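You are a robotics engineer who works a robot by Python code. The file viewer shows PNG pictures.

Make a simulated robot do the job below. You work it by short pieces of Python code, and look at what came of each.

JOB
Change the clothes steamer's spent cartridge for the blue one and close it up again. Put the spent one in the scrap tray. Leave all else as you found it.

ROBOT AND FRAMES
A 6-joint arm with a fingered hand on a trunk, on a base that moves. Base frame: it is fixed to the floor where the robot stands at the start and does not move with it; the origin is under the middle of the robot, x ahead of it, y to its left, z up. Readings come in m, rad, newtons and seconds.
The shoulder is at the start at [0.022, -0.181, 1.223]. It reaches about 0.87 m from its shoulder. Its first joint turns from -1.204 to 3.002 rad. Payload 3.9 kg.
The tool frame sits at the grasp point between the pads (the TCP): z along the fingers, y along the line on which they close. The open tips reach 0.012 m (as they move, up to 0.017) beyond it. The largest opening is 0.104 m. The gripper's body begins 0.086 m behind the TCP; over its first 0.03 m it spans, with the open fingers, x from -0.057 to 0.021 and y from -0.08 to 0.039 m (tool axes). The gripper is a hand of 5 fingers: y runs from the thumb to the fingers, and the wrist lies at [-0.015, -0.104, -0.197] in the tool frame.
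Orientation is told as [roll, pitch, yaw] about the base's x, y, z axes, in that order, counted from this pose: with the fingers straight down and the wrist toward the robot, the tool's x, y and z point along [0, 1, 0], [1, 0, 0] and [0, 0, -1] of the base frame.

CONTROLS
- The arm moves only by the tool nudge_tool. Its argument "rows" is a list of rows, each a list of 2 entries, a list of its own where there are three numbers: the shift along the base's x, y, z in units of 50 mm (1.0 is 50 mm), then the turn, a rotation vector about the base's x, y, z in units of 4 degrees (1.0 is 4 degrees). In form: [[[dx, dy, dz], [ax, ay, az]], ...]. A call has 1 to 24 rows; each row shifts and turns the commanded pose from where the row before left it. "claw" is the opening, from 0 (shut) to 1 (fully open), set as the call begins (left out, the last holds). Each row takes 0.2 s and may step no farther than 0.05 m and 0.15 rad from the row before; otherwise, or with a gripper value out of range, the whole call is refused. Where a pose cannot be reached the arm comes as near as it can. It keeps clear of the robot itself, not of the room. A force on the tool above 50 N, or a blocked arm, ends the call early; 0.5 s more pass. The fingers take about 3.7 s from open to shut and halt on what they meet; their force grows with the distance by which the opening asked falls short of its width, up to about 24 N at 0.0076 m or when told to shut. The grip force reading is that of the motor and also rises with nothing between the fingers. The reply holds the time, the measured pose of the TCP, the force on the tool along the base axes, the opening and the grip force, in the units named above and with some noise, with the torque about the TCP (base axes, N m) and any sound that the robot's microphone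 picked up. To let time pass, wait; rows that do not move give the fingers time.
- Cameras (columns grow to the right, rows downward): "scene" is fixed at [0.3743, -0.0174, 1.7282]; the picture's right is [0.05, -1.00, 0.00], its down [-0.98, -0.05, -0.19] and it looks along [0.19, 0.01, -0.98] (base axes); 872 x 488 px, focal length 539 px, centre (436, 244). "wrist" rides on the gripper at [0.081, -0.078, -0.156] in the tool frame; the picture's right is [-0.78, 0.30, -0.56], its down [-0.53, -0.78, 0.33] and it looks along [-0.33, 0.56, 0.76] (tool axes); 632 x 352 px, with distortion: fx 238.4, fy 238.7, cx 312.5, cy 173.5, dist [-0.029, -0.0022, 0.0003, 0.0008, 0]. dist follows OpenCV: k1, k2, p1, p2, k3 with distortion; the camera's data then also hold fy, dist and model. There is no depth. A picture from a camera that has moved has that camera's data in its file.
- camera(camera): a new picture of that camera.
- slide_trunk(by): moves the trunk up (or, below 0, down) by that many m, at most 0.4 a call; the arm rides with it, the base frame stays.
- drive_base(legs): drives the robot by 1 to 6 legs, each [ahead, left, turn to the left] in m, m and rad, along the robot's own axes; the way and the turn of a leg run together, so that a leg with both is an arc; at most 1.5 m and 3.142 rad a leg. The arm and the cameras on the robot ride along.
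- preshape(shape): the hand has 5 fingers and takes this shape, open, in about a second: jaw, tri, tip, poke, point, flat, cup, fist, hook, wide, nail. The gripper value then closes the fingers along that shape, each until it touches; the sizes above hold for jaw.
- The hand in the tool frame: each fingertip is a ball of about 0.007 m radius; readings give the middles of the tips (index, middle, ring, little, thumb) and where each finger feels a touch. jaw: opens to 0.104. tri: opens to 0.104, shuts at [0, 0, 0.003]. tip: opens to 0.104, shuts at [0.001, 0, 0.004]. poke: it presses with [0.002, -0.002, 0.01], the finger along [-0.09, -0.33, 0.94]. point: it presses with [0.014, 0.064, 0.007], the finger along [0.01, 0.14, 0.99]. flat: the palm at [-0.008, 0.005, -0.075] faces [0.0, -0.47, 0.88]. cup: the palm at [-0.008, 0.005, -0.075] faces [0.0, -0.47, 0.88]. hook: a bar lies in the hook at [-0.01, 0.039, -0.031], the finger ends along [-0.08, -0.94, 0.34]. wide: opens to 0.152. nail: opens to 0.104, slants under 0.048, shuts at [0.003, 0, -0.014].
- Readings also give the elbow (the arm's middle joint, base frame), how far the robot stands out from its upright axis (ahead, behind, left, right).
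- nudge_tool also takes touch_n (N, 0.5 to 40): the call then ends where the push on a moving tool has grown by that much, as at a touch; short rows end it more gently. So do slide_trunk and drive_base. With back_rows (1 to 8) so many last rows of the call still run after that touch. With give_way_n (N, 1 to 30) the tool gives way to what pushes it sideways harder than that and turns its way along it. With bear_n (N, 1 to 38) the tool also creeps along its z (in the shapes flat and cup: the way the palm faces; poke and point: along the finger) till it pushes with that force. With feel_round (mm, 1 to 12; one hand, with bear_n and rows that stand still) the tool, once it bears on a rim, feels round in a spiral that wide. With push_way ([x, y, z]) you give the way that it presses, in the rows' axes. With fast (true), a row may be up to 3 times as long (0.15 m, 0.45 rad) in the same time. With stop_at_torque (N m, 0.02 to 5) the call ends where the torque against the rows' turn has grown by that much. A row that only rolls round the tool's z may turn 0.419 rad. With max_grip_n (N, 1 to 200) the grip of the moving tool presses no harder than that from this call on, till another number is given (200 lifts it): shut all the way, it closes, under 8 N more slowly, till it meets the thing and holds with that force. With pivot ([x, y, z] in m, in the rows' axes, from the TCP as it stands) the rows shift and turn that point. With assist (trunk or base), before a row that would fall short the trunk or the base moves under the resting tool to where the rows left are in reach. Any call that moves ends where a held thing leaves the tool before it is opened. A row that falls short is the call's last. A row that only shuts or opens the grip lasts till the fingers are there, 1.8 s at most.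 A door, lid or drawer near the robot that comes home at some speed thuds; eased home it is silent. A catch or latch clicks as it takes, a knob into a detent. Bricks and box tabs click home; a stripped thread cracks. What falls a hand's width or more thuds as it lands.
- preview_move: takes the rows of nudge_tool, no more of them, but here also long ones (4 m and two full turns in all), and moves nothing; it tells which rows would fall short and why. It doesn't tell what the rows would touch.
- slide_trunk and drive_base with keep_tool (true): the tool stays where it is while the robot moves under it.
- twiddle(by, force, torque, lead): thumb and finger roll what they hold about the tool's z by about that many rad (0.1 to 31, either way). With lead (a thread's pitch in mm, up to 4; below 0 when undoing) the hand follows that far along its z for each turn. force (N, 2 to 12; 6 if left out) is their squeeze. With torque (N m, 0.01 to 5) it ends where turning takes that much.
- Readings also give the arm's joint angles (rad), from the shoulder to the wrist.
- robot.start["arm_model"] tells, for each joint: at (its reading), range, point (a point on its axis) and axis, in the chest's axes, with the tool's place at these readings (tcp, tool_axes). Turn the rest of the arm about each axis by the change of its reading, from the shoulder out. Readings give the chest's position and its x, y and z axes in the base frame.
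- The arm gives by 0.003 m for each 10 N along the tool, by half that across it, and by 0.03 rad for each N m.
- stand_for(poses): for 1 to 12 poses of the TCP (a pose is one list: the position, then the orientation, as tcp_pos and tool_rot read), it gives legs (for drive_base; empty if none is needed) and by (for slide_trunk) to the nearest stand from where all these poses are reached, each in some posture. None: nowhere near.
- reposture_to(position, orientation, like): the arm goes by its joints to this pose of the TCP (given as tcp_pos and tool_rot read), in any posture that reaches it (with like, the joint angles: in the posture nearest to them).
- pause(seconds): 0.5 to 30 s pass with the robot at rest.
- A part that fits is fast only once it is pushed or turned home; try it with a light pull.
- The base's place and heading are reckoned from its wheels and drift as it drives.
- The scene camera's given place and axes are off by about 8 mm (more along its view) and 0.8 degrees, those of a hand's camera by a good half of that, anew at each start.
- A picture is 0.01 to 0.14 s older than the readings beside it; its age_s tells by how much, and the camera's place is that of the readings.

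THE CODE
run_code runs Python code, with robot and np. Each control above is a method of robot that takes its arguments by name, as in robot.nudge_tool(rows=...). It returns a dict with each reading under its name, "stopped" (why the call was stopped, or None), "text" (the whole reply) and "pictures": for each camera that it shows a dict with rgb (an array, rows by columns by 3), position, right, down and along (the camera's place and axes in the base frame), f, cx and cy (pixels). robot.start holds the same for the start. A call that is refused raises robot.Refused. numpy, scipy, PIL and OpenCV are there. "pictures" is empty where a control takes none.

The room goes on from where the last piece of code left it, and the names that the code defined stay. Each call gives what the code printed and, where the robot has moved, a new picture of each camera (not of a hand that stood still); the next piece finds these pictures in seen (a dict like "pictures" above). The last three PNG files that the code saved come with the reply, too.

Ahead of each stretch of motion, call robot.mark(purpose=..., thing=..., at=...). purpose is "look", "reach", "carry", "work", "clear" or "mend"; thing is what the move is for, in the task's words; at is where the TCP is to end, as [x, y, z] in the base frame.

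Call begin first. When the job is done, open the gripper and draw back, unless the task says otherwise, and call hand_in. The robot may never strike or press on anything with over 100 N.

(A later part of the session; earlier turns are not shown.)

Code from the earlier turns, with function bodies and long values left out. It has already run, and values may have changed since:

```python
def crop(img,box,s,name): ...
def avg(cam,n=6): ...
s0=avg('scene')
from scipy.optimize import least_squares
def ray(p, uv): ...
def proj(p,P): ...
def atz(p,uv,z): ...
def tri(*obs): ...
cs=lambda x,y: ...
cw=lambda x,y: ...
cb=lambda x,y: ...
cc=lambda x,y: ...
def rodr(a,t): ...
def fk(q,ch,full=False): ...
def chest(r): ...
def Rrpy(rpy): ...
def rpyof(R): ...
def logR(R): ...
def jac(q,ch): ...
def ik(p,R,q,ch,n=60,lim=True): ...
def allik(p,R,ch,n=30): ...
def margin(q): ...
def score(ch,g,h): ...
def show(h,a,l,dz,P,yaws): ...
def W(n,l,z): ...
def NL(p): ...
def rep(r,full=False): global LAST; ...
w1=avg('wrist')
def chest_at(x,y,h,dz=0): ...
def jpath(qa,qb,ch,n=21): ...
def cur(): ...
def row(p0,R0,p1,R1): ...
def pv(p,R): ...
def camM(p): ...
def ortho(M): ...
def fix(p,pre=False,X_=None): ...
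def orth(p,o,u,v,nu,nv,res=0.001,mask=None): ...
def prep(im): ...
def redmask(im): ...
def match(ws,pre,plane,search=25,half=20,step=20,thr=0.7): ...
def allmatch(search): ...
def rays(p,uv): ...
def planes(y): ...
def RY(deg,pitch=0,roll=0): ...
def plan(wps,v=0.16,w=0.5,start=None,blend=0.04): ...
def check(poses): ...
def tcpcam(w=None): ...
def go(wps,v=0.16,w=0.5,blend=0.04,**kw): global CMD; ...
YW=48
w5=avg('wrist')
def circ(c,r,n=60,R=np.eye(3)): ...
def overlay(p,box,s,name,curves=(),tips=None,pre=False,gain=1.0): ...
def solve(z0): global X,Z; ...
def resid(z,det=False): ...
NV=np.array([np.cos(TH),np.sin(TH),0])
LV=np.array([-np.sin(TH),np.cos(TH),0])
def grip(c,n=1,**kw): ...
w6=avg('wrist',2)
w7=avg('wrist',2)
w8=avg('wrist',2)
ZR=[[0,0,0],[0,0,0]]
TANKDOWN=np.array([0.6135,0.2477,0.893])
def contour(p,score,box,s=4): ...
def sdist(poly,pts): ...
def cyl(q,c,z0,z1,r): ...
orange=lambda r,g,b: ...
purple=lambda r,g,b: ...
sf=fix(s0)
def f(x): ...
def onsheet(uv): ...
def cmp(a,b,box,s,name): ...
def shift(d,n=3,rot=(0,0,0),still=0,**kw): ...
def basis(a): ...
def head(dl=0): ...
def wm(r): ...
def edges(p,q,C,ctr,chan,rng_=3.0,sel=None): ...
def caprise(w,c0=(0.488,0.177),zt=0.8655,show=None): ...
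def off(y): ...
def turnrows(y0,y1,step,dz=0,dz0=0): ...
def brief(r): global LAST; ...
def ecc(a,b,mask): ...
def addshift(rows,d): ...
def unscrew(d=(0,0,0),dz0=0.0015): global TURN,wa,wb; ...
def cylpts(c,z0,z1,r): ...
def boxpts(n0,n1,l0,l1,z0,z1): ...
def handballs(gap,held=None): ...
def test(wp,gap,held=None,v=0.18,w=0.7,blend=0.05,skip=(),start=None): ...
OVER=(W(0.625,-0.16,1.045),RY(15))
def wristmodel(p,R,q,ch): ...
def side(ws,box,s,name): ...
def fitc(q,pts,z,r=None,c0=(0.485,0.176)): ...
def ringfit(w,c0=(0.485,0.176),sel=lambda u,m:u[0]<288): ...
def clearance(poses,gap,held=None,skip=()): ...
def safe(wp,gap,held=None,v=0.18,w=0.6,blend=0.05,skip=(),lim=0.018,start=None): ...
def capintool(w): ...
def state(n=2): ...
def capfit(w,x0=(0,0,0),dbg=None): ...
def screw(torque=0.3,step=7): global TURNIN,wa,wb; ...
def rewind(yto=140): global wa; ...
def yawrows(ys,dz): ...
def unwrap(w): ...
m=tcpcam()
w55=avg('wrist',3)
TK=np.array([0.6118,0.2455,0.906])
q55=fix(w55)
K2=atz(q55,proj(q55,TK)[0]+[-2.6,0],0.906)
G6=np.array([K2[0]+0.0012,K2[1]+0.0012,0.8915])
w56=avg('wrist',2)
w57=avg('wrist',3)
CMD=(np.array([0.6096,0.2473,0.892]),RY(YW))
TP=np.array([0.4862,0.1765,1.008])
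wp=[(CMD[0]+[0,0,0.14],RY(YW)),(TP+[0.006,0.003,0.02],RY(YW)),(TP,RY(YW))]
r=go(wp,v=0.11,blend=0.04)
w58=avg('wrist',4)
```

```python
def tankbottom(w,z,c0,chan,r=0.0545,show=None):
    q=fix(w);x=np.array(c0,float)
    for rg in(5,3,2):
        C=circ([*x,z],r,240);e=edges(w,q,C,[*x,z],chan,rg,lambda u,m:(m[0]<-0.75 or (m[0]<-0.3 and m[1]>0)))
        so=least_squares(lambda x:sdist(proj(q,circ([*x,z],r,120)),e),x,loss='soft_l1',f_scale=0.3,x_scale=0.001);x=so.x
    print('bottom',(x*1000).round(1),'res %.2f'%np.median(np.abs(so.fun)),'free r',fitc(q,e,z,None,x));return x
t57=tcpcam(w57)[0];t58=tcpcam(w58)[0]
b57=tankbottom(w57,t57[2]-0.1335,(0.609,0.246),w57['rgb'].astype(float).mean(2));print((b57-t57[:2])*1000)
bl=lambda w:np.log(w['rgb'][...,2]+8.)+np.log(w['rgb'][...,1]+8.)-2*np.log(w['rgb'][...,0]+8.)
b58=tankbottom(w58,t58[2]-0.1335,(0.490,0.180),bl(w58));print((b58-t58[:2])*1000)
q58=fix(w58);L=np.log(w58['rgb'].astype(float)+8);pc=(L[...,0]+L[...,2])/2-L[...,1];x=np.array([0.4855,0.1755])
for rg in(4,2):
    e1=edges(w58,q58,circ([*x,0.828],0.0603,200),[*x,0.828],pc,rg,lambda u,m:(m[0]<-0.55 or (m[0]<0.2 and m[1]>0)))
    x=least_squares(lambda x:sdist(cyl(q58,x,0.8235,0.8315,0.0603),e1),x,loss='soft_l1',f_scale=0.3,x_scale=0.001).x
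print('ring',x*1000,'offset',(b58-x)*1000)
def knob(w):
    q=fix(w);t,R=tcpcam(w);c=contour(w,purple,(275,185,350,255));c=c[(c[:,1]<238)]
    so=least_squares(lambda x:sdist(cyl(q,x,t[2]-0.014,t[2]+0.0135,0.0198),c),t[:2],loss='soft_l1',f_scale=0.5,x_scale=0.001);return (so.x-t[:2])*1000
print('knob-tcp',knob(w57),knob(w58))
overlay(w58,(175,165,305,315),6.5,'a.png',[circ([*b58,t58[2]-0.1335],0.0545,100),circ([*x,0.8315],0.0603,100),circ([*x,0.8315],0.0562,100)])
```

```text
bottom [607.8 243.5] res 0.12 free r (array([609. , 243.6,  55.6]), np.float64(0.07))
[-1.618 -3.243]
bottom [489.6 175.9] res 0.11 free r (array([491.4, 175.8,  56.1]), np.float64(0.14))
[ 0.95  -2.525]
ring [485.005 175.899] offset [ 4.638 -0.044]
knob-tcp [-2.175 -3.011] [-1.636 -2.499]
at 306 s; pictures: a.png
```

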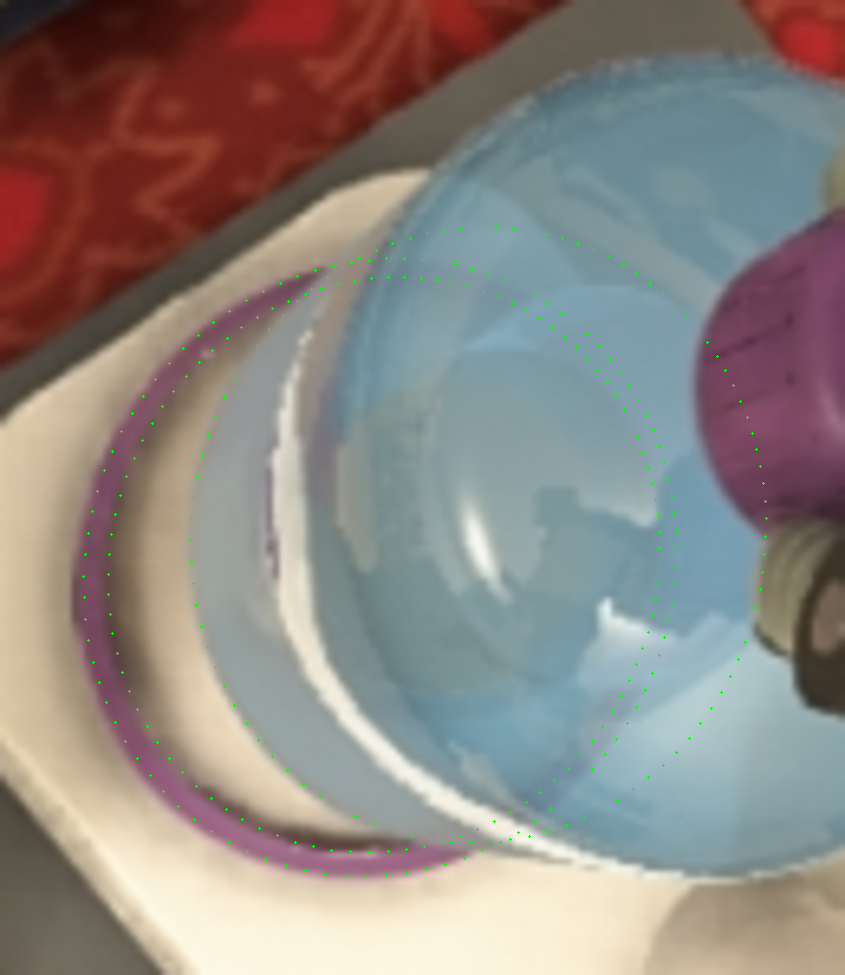

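```python
rows=[[[-0.0031/0.05/2,0,-0.002/0.05],[0,0.87/4/2,0]]]*2+[[[0,0,-0.0048/0.05],[0,0,0]]]*7
r=brief(robot.nudge_tool(rows=rows,touch_n=3))
def tankoff(w):
    t=tcpcam(w)[0];q=fix(w);L=np.log(w['rgb'].astype(float)+8);pc=(L[...,0]+L[...,2])/2-L[...,1];x=np.array([0.4855,0.1755])
    for rg in(4,2):
        e1=edges(w,q,circ([*x,0.828],0.0603,200),[*x,0.828],pc,rg,lambda u,m:(m[0]<-0.6 or (m[0]<0.0 and m[1]>0)))
        x=least_squares(lambda x:sdist(cyl(q,x,0.8235,0.8315,0.0603),e1),x,loss='soft_l1',f_scale=0.3,x_scale=0.001).x
    b=tankbottom(w,t[2]-0.1335,x,bl(w),0.055)
    print('tcp',t*1000,'ring',x*1000,'offset',(b-x)*1000,'bottom-tcp',(b-t[:2])*1000,'knob-tcp',knob(w))
    overlay(w,(175,165,305,315),6.5,'a.png',[circ([*b,t[2]-0.1335],0.055,100),circ([*x,0.8315],0.0603,100)])
    return b-x
w59=avg('wrist',4);d=tankoff(w59)
```

```text
{'stopped': None, 'time_s': 307.7, 'tcp_pos': [0.4848, 0.1772, 0.9717], 'tool_rot': [0.01, 0.007, 0.838], 'force': [-0.2, 0.0, -2.1], 'moment': [-0.04, -0.01, -0.01], 'finger_gap': 0.0273, 'finger_force': 23.8}
bottom [482.6 172.6] res 0.11 free r (array([482.1, 172.6,  54.6]), np.float64(0.12))
tcp [484.187 176.219 970.785] ring [483.567 174.148] offset [-0.954 -1.523] bottom-tcp [-1.575 -3.594] knob-tcp [-0.932 -2.87 ]
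at 308 s; pictures: scene, wrist, a.png
```

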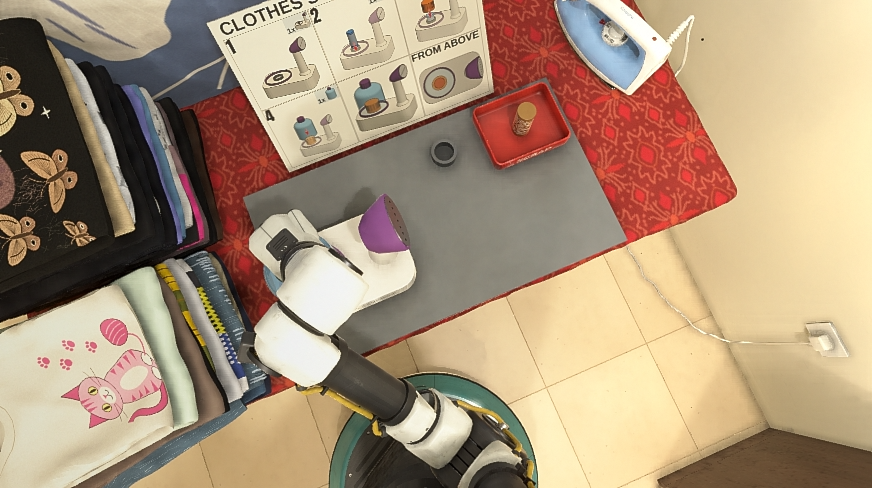

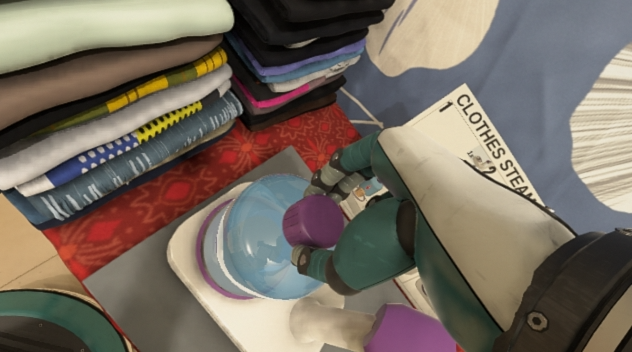

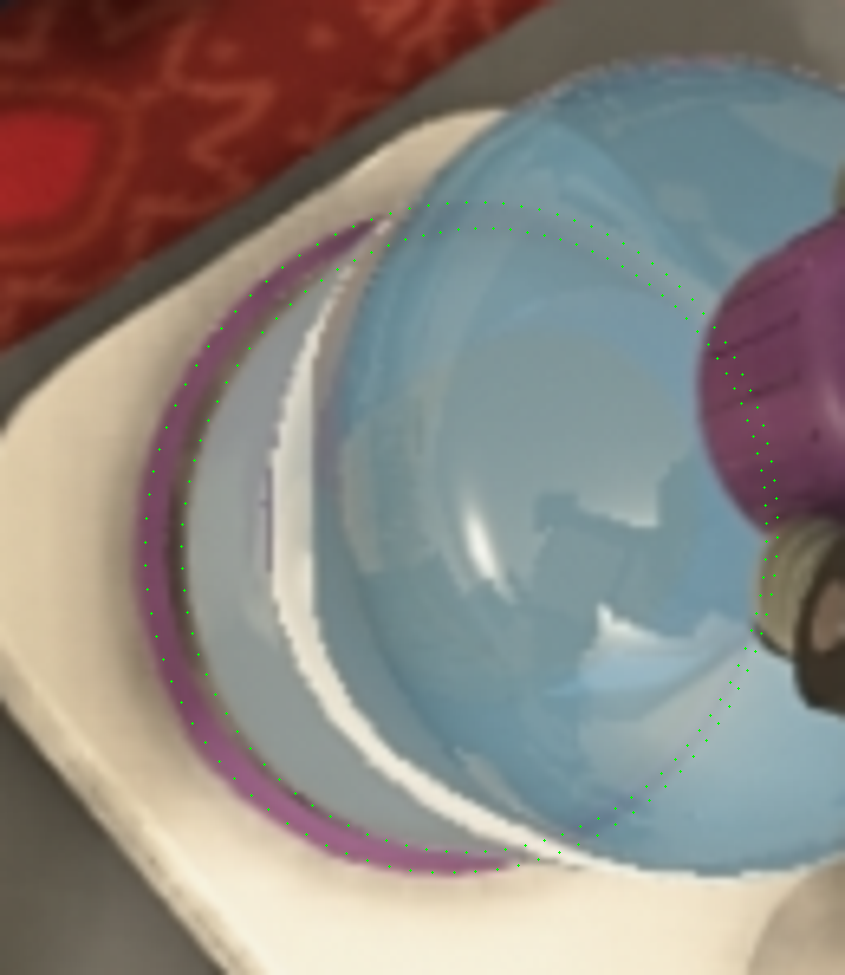

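```python
rows=[[[0.0007/0.05,0.0013/0.05,-0.001/0.05],[0,0,0]]]+[[[0,0,-0.002/0.05],[0,0,0]]]*12
r=brief(robot.nudge_tool(rows=rows,touch_n=4))
w60=avg('wrist',4);print(tcpcam(w60)[0]*1000)
side([w6,w60],(175,165,345,315),4.4,'a.png')
```

```text
{'stopped': "stopped in row 11: the force on the tool changed by as much as was asked; the commanded pose now lies on the row's line, as far along as the tool got", 'time_s': 310.3, 'tcp_pos': [0.4861, 0.1781, 0.9567], 'tool_rot': [0.009, 0.003, 0.837], 'force': [0.4, -0.9, -1.0], 'moment': [0.06, -0.04, 0.02], 'finger_gap': 0.0268, 'finger_force': 24.1}
[485.627 176.844 956.176]
at 310 s; pictures: scene, wrist, a.png
```

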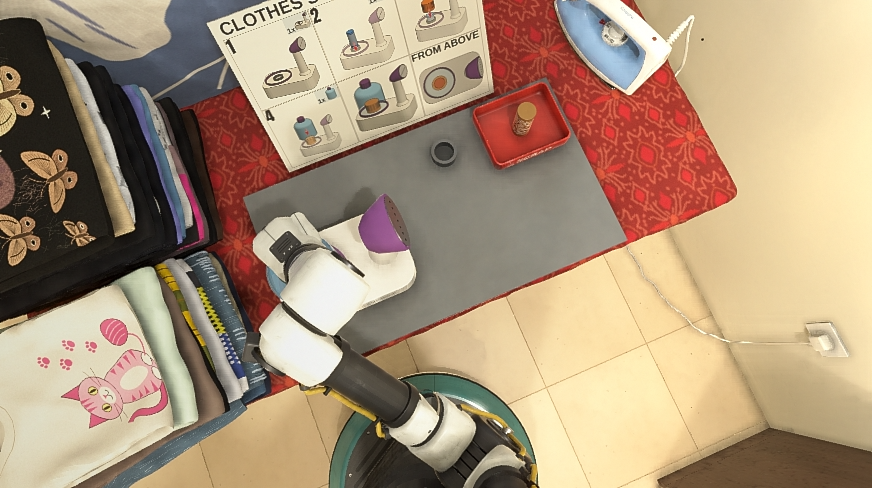

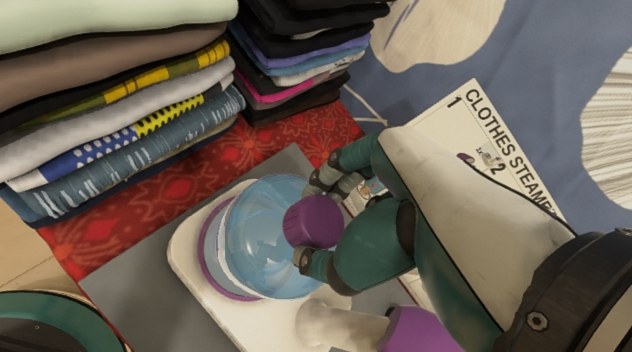

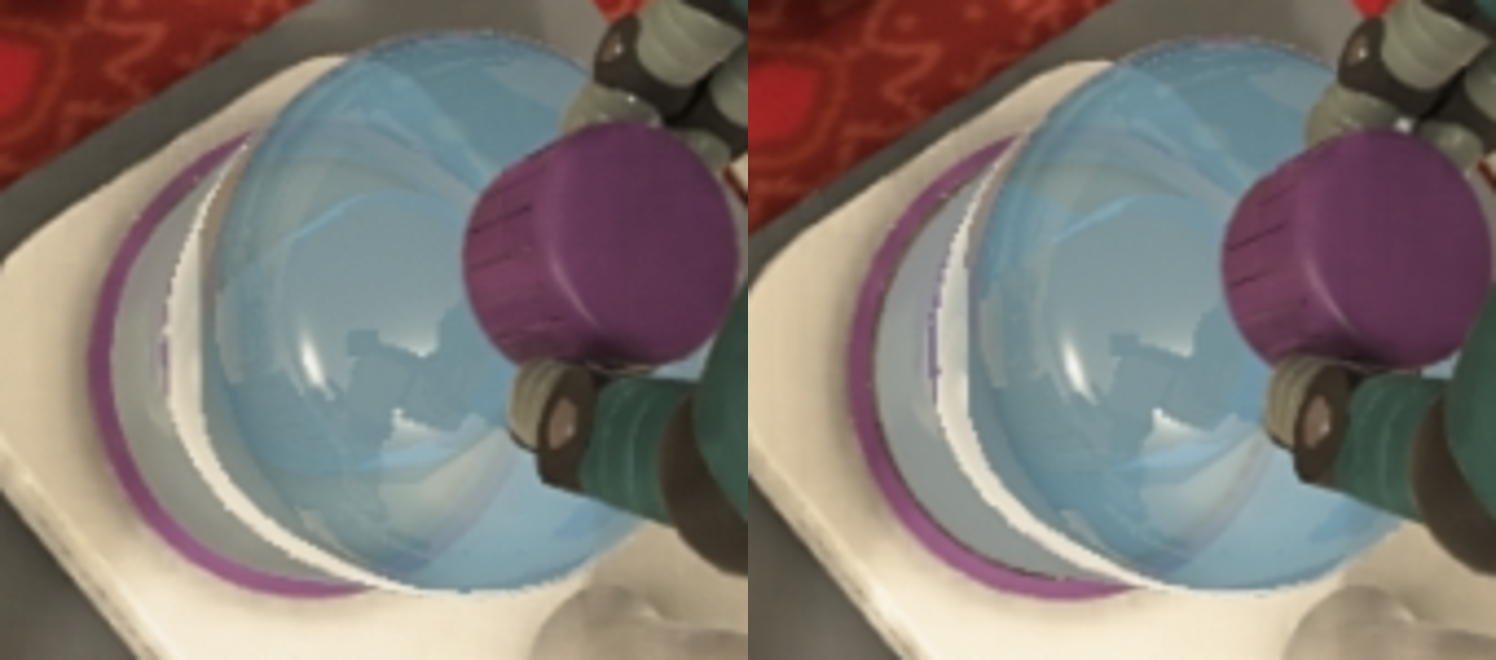

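```python
def ringfit2(w,c0):
    q=fix(w);L=np.log(w['rgb'].astype(float)+8);pc=(L[...,0]+L[...,2])/2-L[...,1];x=np.array([*c0,0.8315])
    for rg in(4,2,2):
        e1=edges(w,q,circ(x-[0,0,0.003],0.0603,300),x,pc,rg,lambda u,m:(m[0]<-0.6 or (m[0]<0.1 and m[1]>0)))
        x=least_squares(lambda x:sdist(cyl(q,x,x[2]-0.008,x[2],0.0603),e1),x,loss='soft_l1',f_scale=0.3,x_scale=0.001).x
    return x
def knob3(w):
    q=fix(w);t,R=tcpcam(w);c=contour(w,purple,(275,185,350,255));c=c[(c[:,1]<232)]
    return least_squares(lambda x:sdist(cyl(q,x,x[2]-0.0275,x[2],0.0198),c),t+[0,0,0.013],loss='soft_l1',f_scale=0.5,x_scale=0.001).x
for n,w,c0 in(('w6',w6,(0.488,0.1685)),('w60',w60,(0.485,0.175)),('w59',w59,(0.485,0.175))):
    t=tcpcam(w)[0];a=ringfit2(w,c0);k=knob3(w);print(n,'ring-tcp',(a-t)*1000,'knob-tcp',(k-t)*1000,'knob-ring',(k-a)*1000)
for n,w in(('w8',w8),('w57',w57)):print(n,knob3(w)*1000,(knob3(w)-tcpcam(w)[0])*1000)
# ring height from the side view at the start
overlay(w1,(0,0,50,60),14,'b.png',[circ([0.488,0.1685,z],0.0603,200) for z in(0.8225,0.8305)],pre=True)
# camera height from the cloth pattern
for n,w in(('w6',w6),('w60',w60)):
    m=match(w,False,(W(0.36,0.2,0.746),-LV,NV,400,620,'cloth'),search=8,step=10)
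    ua=np.array([a[0] for a in m]);ub=np.array([a[1] for a in m]);P=np.array([atz(sf,u,0.746) for u in ua]);q=fix(w)
    def f(d):
        qq=dict(q);qq['position']=q['position']+d;return (proj(qq,P)-ub).ravel()
    so=least_squares(f,np.zeros(3),loss='soft_l1',f_scale=0.2,x_scale=0.001);print(n,len(m),'tcp by cloth',(tcpcam(w)[0]+so.x)*1000)
```

```text
w6 ring-tcp [  -1.185   -0.198 -119.066] knob-tcp [ 1.564 -0.736  9.256] knob-ring [  2.749  -0.539 128.322]
w60 ring-tcp [  -1.142   -2.374 -120.609] knob-tcp [ 4.487 -2.107  6.95 ] knob-ring [  5.628   0.267 127.559]
w59 ring-tcp [  -0.992   -2.018 -135.791] knob-tcp [ 4.161 -1.947  7.196] knob-ring [  5.153   0.071 142.987]
w8 [616.919 246.962 901.495] [ 2.661 -0.233  6.918]
w57 [614.178 244.965 896.487] [ 4.75  -1.791  5.122]
w6 204 tcp by cloth [489.008 168.815 951.724]
w60 182 tcp by cloth [484.513 177.663 954.309]
at 310 s; pictures: b.png
```

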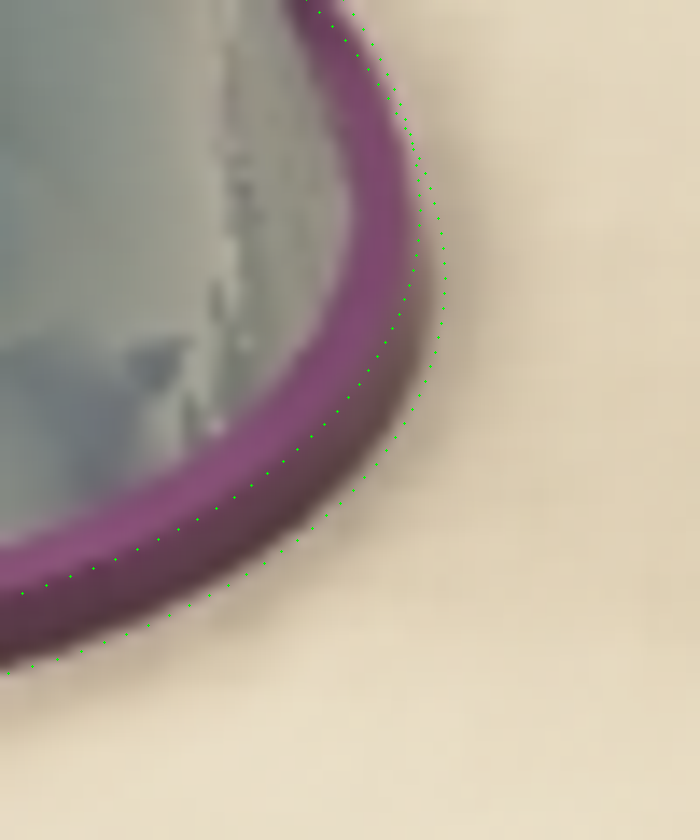

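```python
robot.mark(purpose='work',thing='water tank: seat it',at=[0.4855,0.177,0.954])
r=brief(robot.nudge_tool(rows=[[[-0.0002/0.05,0,-0.0013/0.05],[0,0,0]]]*3+[ZR]*2))
w61=avg('wrist',3);t=tcpcam(w61)[0];a=ringfit2(w61,(0.485,0.175));k=knob3(w61);print(t*1000,'ring-tcp',(a-t)*1000,'knob-tcp',(k-t)*1000,'knob-ring',(k-a)*1000)
side([w6,w61],(175,165,345,315),4.4,'a.png')
```

```text
{'stopped': None, 'time_s': 311.4, 'tcp_pos': [0.4837, 0.1781, 0.9557], 'tool_rot': [0.01, -0.002, 0.838], 'force': [-1.0, -1.1, 5.7], 'mean force': [0.63, -1.39, 6.72], 'moment': [0.01, -0.04, 0.01], 'finger_gap': 0.0268, 'finger_force': 24.2}
[485.399 177.4   955.202] ring-tcp [  -0.168   -2.7   -120.572] knob-tcp [ 4.882 -2.439  7.06 ] knob-ring [  5.05    0.262 127.632]
at 311 s; pictures: scene, wrist, a.png
```

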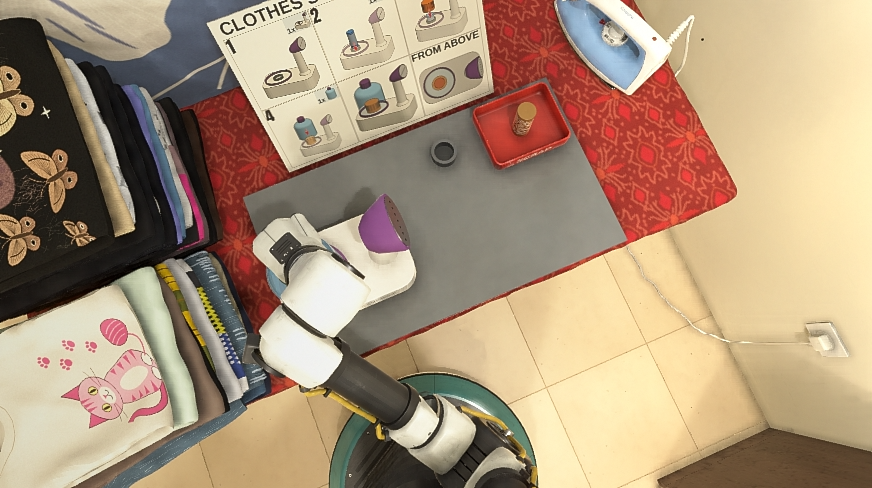

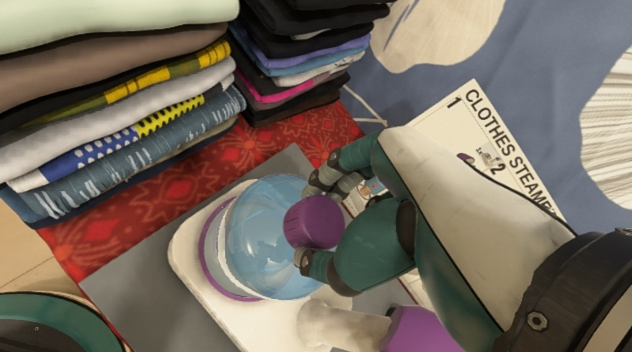

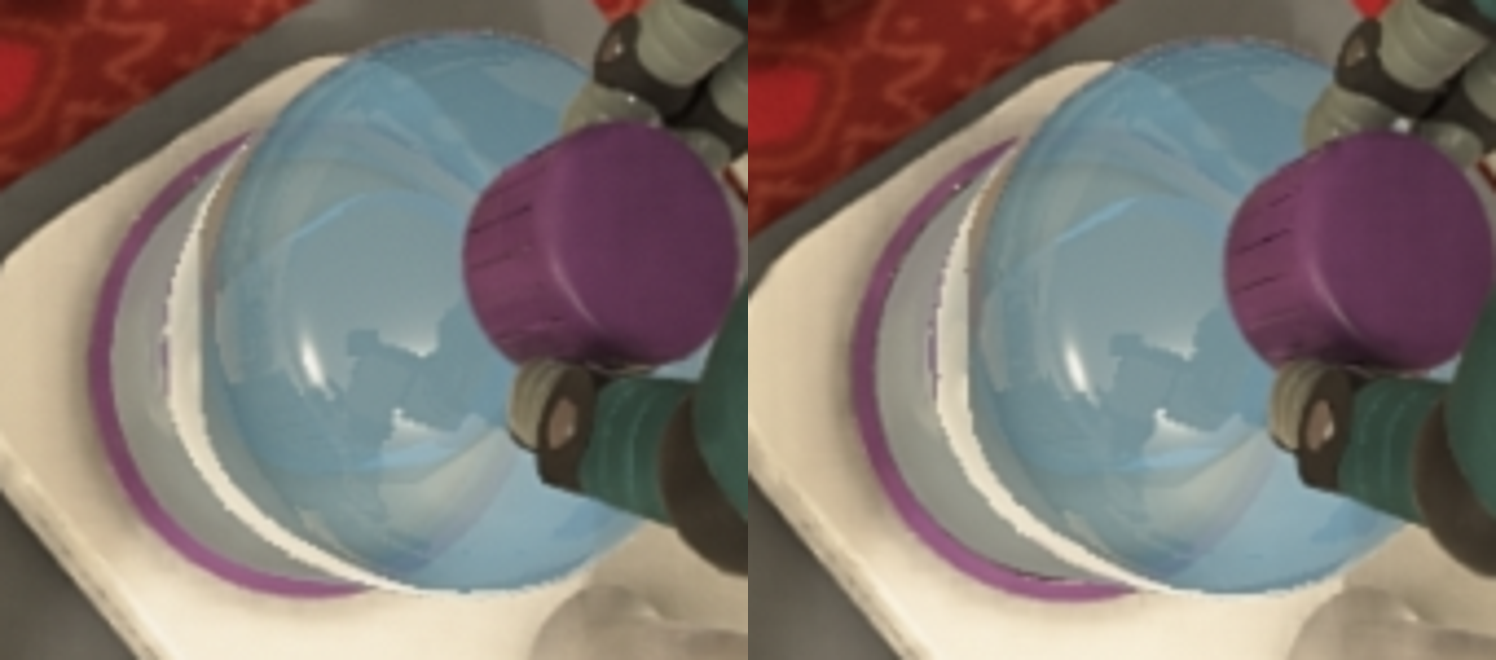

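```python
robot.mark(purpose='clear',thing='water tank',at=[0.485,0.177,1.0])
r=brief(robot.nudge_tool(rows=[[[0,0,0.0015/0.05],[0,0,0]]]*2+[ZR]*4,claw=0.68))
assert r['finger_gap']>0.055
m=tcpcam();CMD=((m[0]+np.array(r['tcp_pos']))/2,m[1])
r=go([(np.array([0.4845,0.177,0.995]),RY(YW))],v=0.1,claw=0.8)
w62=avg('wrist',3)
for n,w,c0 in(('w5',w5,(0.488,0.1685)),('w62',w62,(0.485,0.175))):
    q=fix(w);a=ringfit2(w,c0);c=contour(w,purple,(255,195,325,260))
    k=least_squares(lambda x:sdist(cyl(q,x,x[2]-0.0275,x[2],0.0195),c),[*c0,0.965],loss='soft_l1',f_scale=0.5,x_scale=0.001).x;print(n,a*1000,k*1000,(k-a)*1000)
side([w5,w62],(175,165,345,315),4.4,'a.png')
for e in[(W(0.44,-0.12,1.10),RY(40,-30)),(W(0.45,-0.2,1.12),RY(20,-35)),(W(0.5,-0.28,1.12),RY(10,-25)),(W(0.42,-0.14,1.12),RY(30,-40))]:
    test([(CMD[0]+[-0.003,-0.003,0.05],RY(YW,-8)),e],0.1)
```

```text
{'stopped': None, 'time_s': 312.9, 'tcp_pos': [0.4847, 0.1777, 0.955], 'tool_rot': [0.011, 0.008, 0.839], 'force': [-0.4, 0.1, 0.2], 'mean force': [0.22, -0.05, -0.18], 'moment': [-0.01, 0.03, 0.01], 'finger_gap': 0.0723, 'finger_force': 0.0}
{'stopped': None, 'time_s': 314.4, 'tcp_pos': [0.4858, 0.1774, 0.9954], 'tool_rot': [0.0, 0.006, 0.837], 'force': [0.2, -0.4, 0.1], 'moment': [0.02, -0.02, -0.01], 'finger_gap': 0.0835, 'finger_force': 0.1, 'shape': 'tri', 'fingertips': [[0.0097, 0.0474, 0.0047], [-0.0088, 0.0481, 0.0037], [-0.0251, -0.0075, -0.0552], [-0.0373, -0.0082, -0.0617], [0.0001, -0.0498, 0.003]], 'joint angles': [0.18, 0.056, 0.0, 2.152, -0.002, -1.689, 0.089], "joints allow a turn about the tool's z of": [0.349, -1.571]}
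  cmd [0.4845, 0.177, 0.995] cam-tcp [0.4861, 0.1769, 0.9934] [-0.002  0.005  0.838]
w5 [487.887 168.379 834.696] [491.49  169.081 962.473] [  3.603   0.703 127.776]
w62 [484.778 174.921 832.57 ] [488.03  175.104 961.062] [  3.253   0.183 128.493]
7 rows, max step 0.034 m 0.116 rad err 0.0961 smin 0.001 margin 0.00 q2min 0.07 {'head': (0.084, 0, 2), 'deck': (0.161, 0, 2), 'tank': (0.102, 0, 1), 'blue': (0.352, 0, 8), 'tray': (0.407, 0, 8), 'sheet': (0.247, 0, 1), 'stacks': (0.1, 0, 3), 'spent': (0.434, 0, 8)}
would fall short: row 4, 5, 6, 7 (row 4: joint 3 at its end (1 is at the shoulder); short by 0.008 m and 0.017 rad; the last pose is in reach with the trunk moved by -0.3 m; with assist the robot looks for a place from which the rows are in reach)
9 rows, max step 0.034 m 0.119 rad err 0.0742 smin 0.000 margin 0.00 q2min 0.07 {'head': (0.084, 0, 2), 'deck': (0.161, 0, 2), 'tank': (0.102, 0, 1), 'blue': (0.352, 0, 8), 'tray': (0.392, 9, 2), 'sheet': (0.247, 0, 1), 'stacks': (0.1, 0, 3), 'spent': (0.41, 9, 1)}
would fall short: row 5, 6, 7, 8, 9 (row 5: joint 3 at its end (1 is at the shoulder); short by 0.021 m and 0.07 rad; the last pose is in reach with the trunk moved by -0.3 m; with assist the robot looks for a place from which the rows are in reach)
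11 rows, max step 0.033 m 0.094 rad err 0.0726 smin 0.008 margin 0.00 q2min 0.07 {'head': (0.072, 6, 2), 'deck': (0.161, 0, 2), 'tank': (0.102, 0, 1), 'blue': (0.349, 7, 1), 'tray': (0.347, 11, 2), 'sheet': (0.247, 0, 1), 'stacks': (0.1, 0, 3), 'spent': (0.341, 11, 1)}
would fall short: row 6, 7, 8, 9, 10, 11 (row 6: joint 3 at its end (1 is at the shoulder); short by 0.011 m and 0.035 rad; the last pose is in reach with the trunk moved by -0.35 m; with assist the robot looks for a place from which the rows are in reach)
8 rows, max step 0.034 m 0.135 rad err 0.1397 smin 0.049 margin 0.00 q2min -0.10 {'head': (0.084, 0, 2), 'deck': (0.161, 0, 2), 'tank': (0.102, 0, 1), 'blue': (0.352, 0, 8), 'tray': (0.407, 0, 8), 'sheet': (0.247, 0, 1), 'stacks': (0.1, 0, 3), 'spent': (0.434, 0, 8)}
would fall short: row 4, 5, 6, 7, 8 (row 4: joint 3 at its end (1 is at the shoulder); short by 0.006 m and 0.017 rad; the last pose is in reach with the trunk moved by -0.3 m; with assist the robot looks for a place from which the rows are in reach)
at 314 s; pictures: scene, wrist, a.png
```

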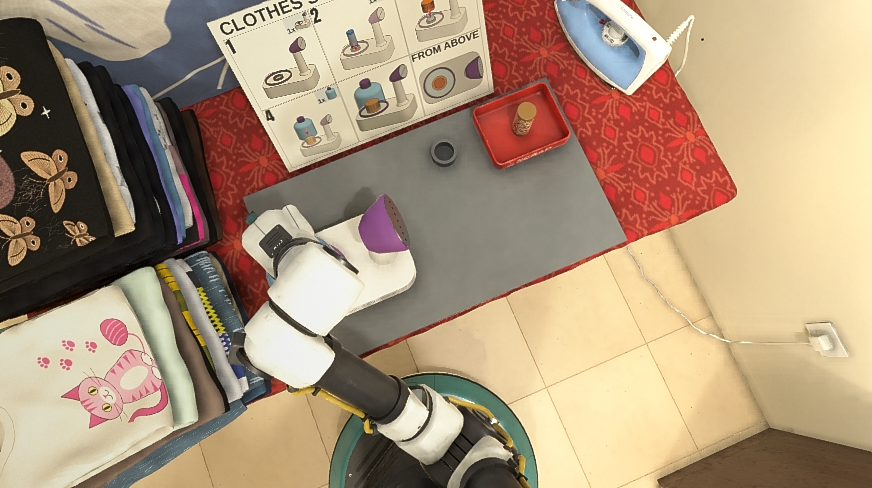

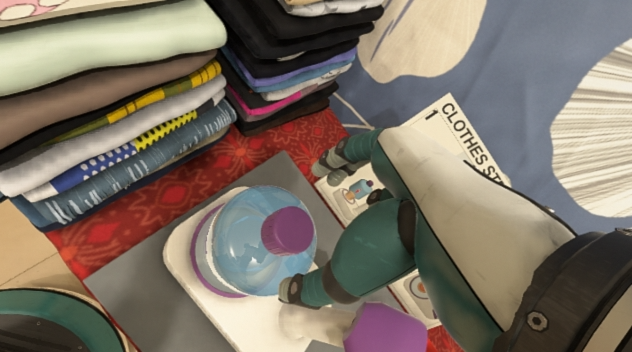

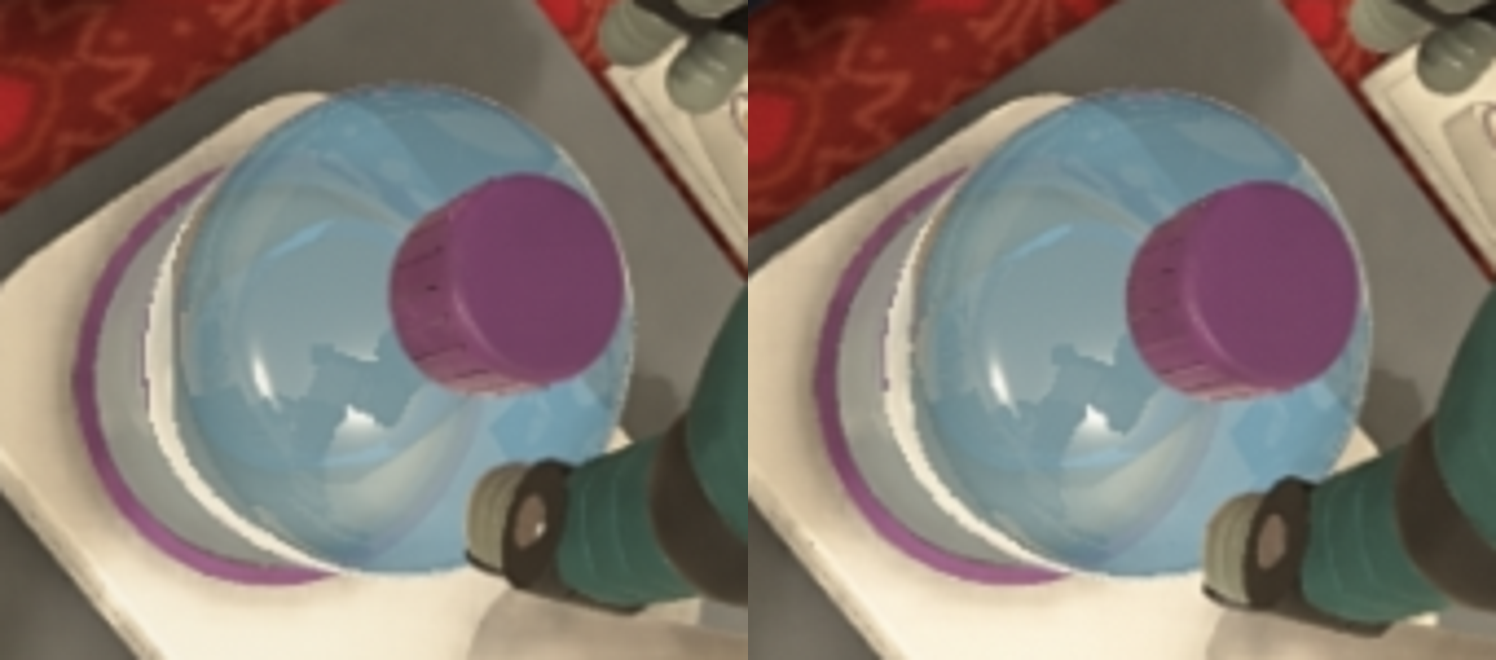

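```python
wp=[(CMD[0]+np.array([0.005,0,0.045]),RY(45)), (OVER[0]+np.array([0,0,0.015]),RY(18)), (W(0.65,-0.31,1.02),RY(-5))]
print(CMD[0], [w[0] for w in wp])
try:
    print(safe(wp,0.1))
except Exception as e:
    print('safe err',e)
try:
    print(test(wp,0.1))
except Exception as e:
    print('test err',e)
```

```text
[0.484 0.177 0.995] [array([0.489, 0.177, 1.04 ]), array([0.637, 0.104, 1.06 ]), array([ 0.72 , -0.023,  1.02 ])]
12 rows, max step 0.036 m 0.102 rad err 0.0000 smin 0.048 margin 0.20 q2min 0.07 {'head': (0.051, 8, 2), 'deck': (0.161, 0, 2), 'tank': (0.102, 0, 1), 'blue': (0.233, 12, 1), 'tray': (0.223, 12, 1), 'sheet': (0.142, 12, 0), 'stacks': (0.1, 0, 3), 'spent': (0.208, 12, 1)}
every row is in reach
None
12 rows, max step 0.036 m 0.102 rad err 0.0000 smin 0.048 margin 0.20 q2min 0.07 {'head': (0.051, 8, 2), 'deck': (0.161, 0, 2), 'tank': (0.102, 0, 1), 'blue': (0.233, 12, 1), 'tray': (0.223, 12, 1), 'sheet': (0.142, 12, 0), 'stacks': (0.1, 0, 3), 'spent': (0.208, 12, 1)}
every row is in reach
None
at 314 s; pictures: scene, wrist
```

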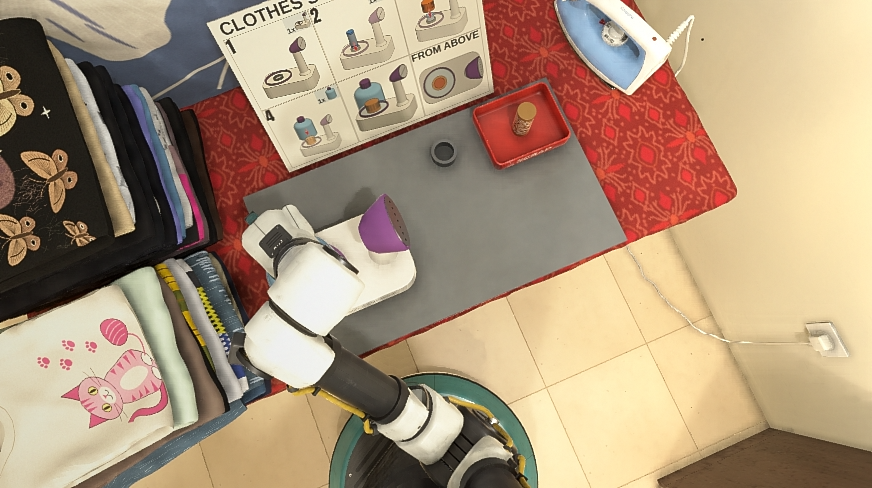

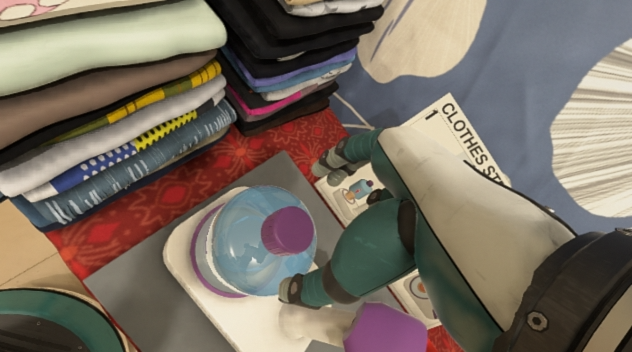

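```python
robot.mark(purpose='clear', thing='water tank', at=[float(x) for x in wp[-1][0]])
r=go(wp,v=0.18,w=0.6,blend=0.05,claw=1)
try:
    brief(r)
except Exception as e:
    print(e)
```

```text
{'stopped': None, 'time_s': 317.8, 'tcp_pos': [0.7212, -0.0231, 1.0232], 'tool_rot': [0.004, 0.005, -0.086], 'force': [-0.3, 0.0, -0.2], 'moment': [-0.03, 0.0, -0.03], 'finger_gap': 0.0979, 'finger_force': 0.1, 'shape': 'tri', 'fingertips': [[0.0085, 0.0563, 0.0047], [-0.0088, 0.0585, 0.0041], [-0.0251, -0.0075, -0.0552], [-0.0373, -0.0082, -0.0617], [0.0004, -0.0602, 0.0019]], 'joint angles': [0.089, 0.97, 0.0, 1.798, 0.405, -1.524, 1.148], "joints allow a turn about the tool's z of": [0.873, -0.349]}
  cmd [0.7198, -0.0234, 1.02] cam-tcp [0.7209, -0.0232, 1.022] [ 0.003  0.006 -0.086]
{'stopped': None, 'time_s': 317.8, 'tcp_pos': [0.7212, -0.0231, 1.0232], 'tool_rot': [0.004, 0.005, -0.086], 'force': [-0.3, 0.0, -0.2], 'moment': [-0.03, 0.0, -0.03], 'finger_gap': 0.0979, 'finger_force': 0.1}
at 318 s; pictures: scene, wrist
```

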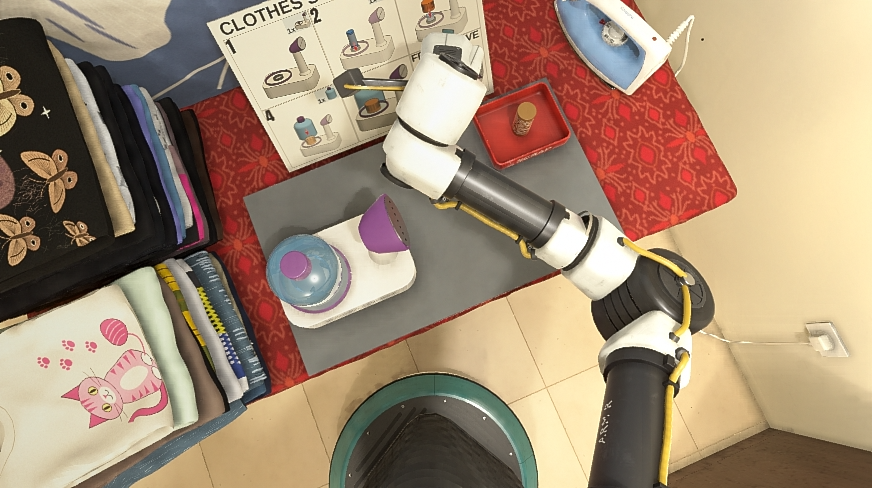

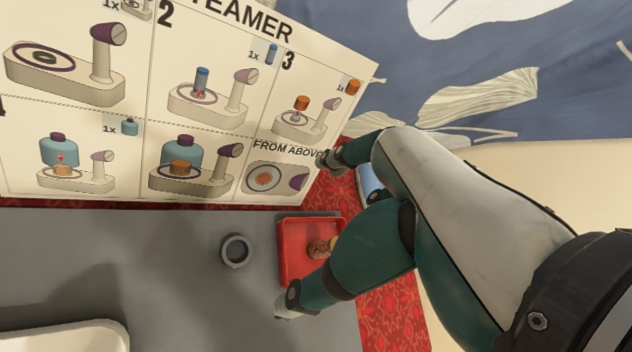

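```python
from PIL import Image
now=robot.camera(camera='scene')['pictures']['scene']['rgb']
a=s0['rgb'] if isinstance(s0,dict) else s0
a=np.asarray(a).astype(np.uint8); b=np.asarray(now).astype(np.uint8)
box=(230,50,640,380)
A=Image.fromarray(a).crop(box).resize((820,660),Image.LANCZOS)
B=Image.fromarray(b).crop(box).resize((820,660),Image.LANCZOS)
im=Image.new('RGB',(1640,660)); im.paste(A,(0,0)); im.paste(B,(820,0)); im.save('final_cmp.png')
```

```text
at 320 s; pictures: final_cmp.png
```

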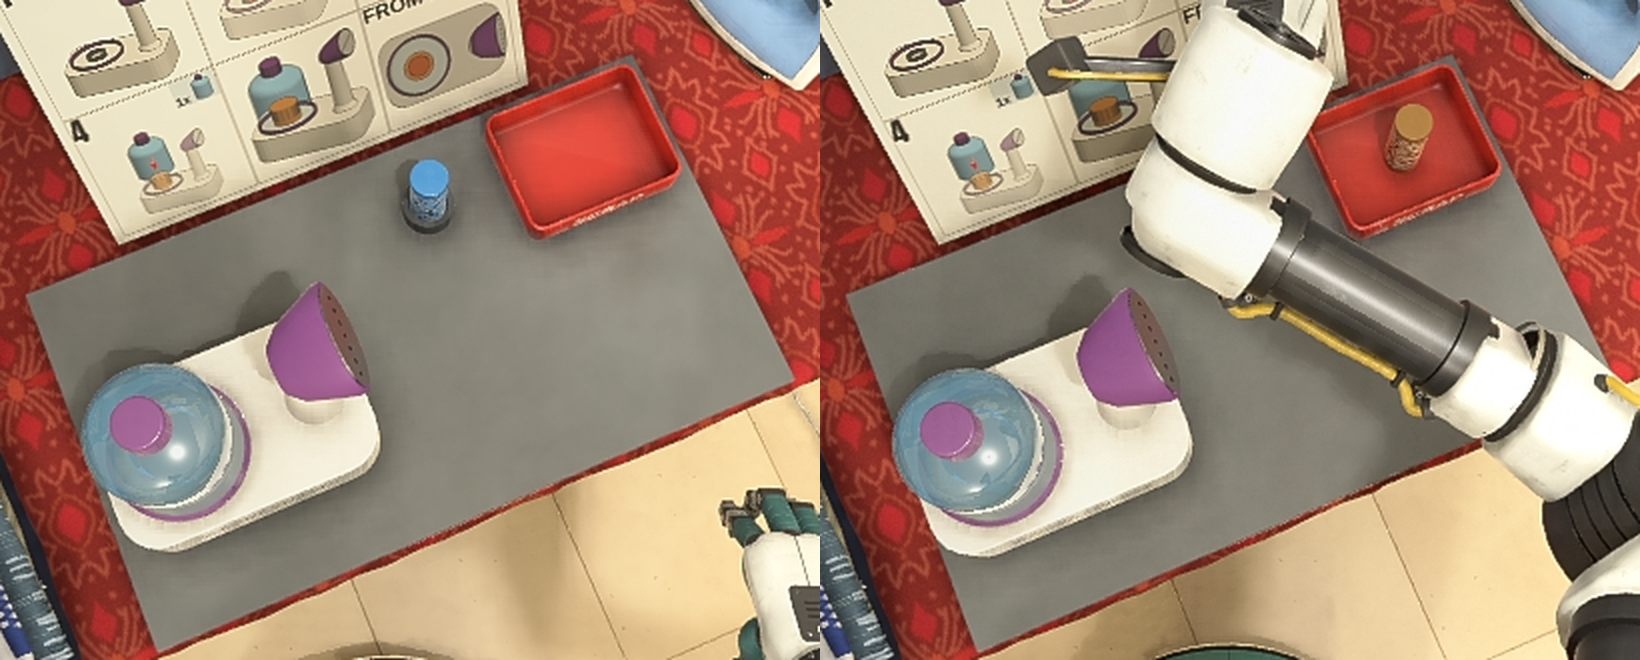

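Request:
hand_in()

```text
Handed in.
```

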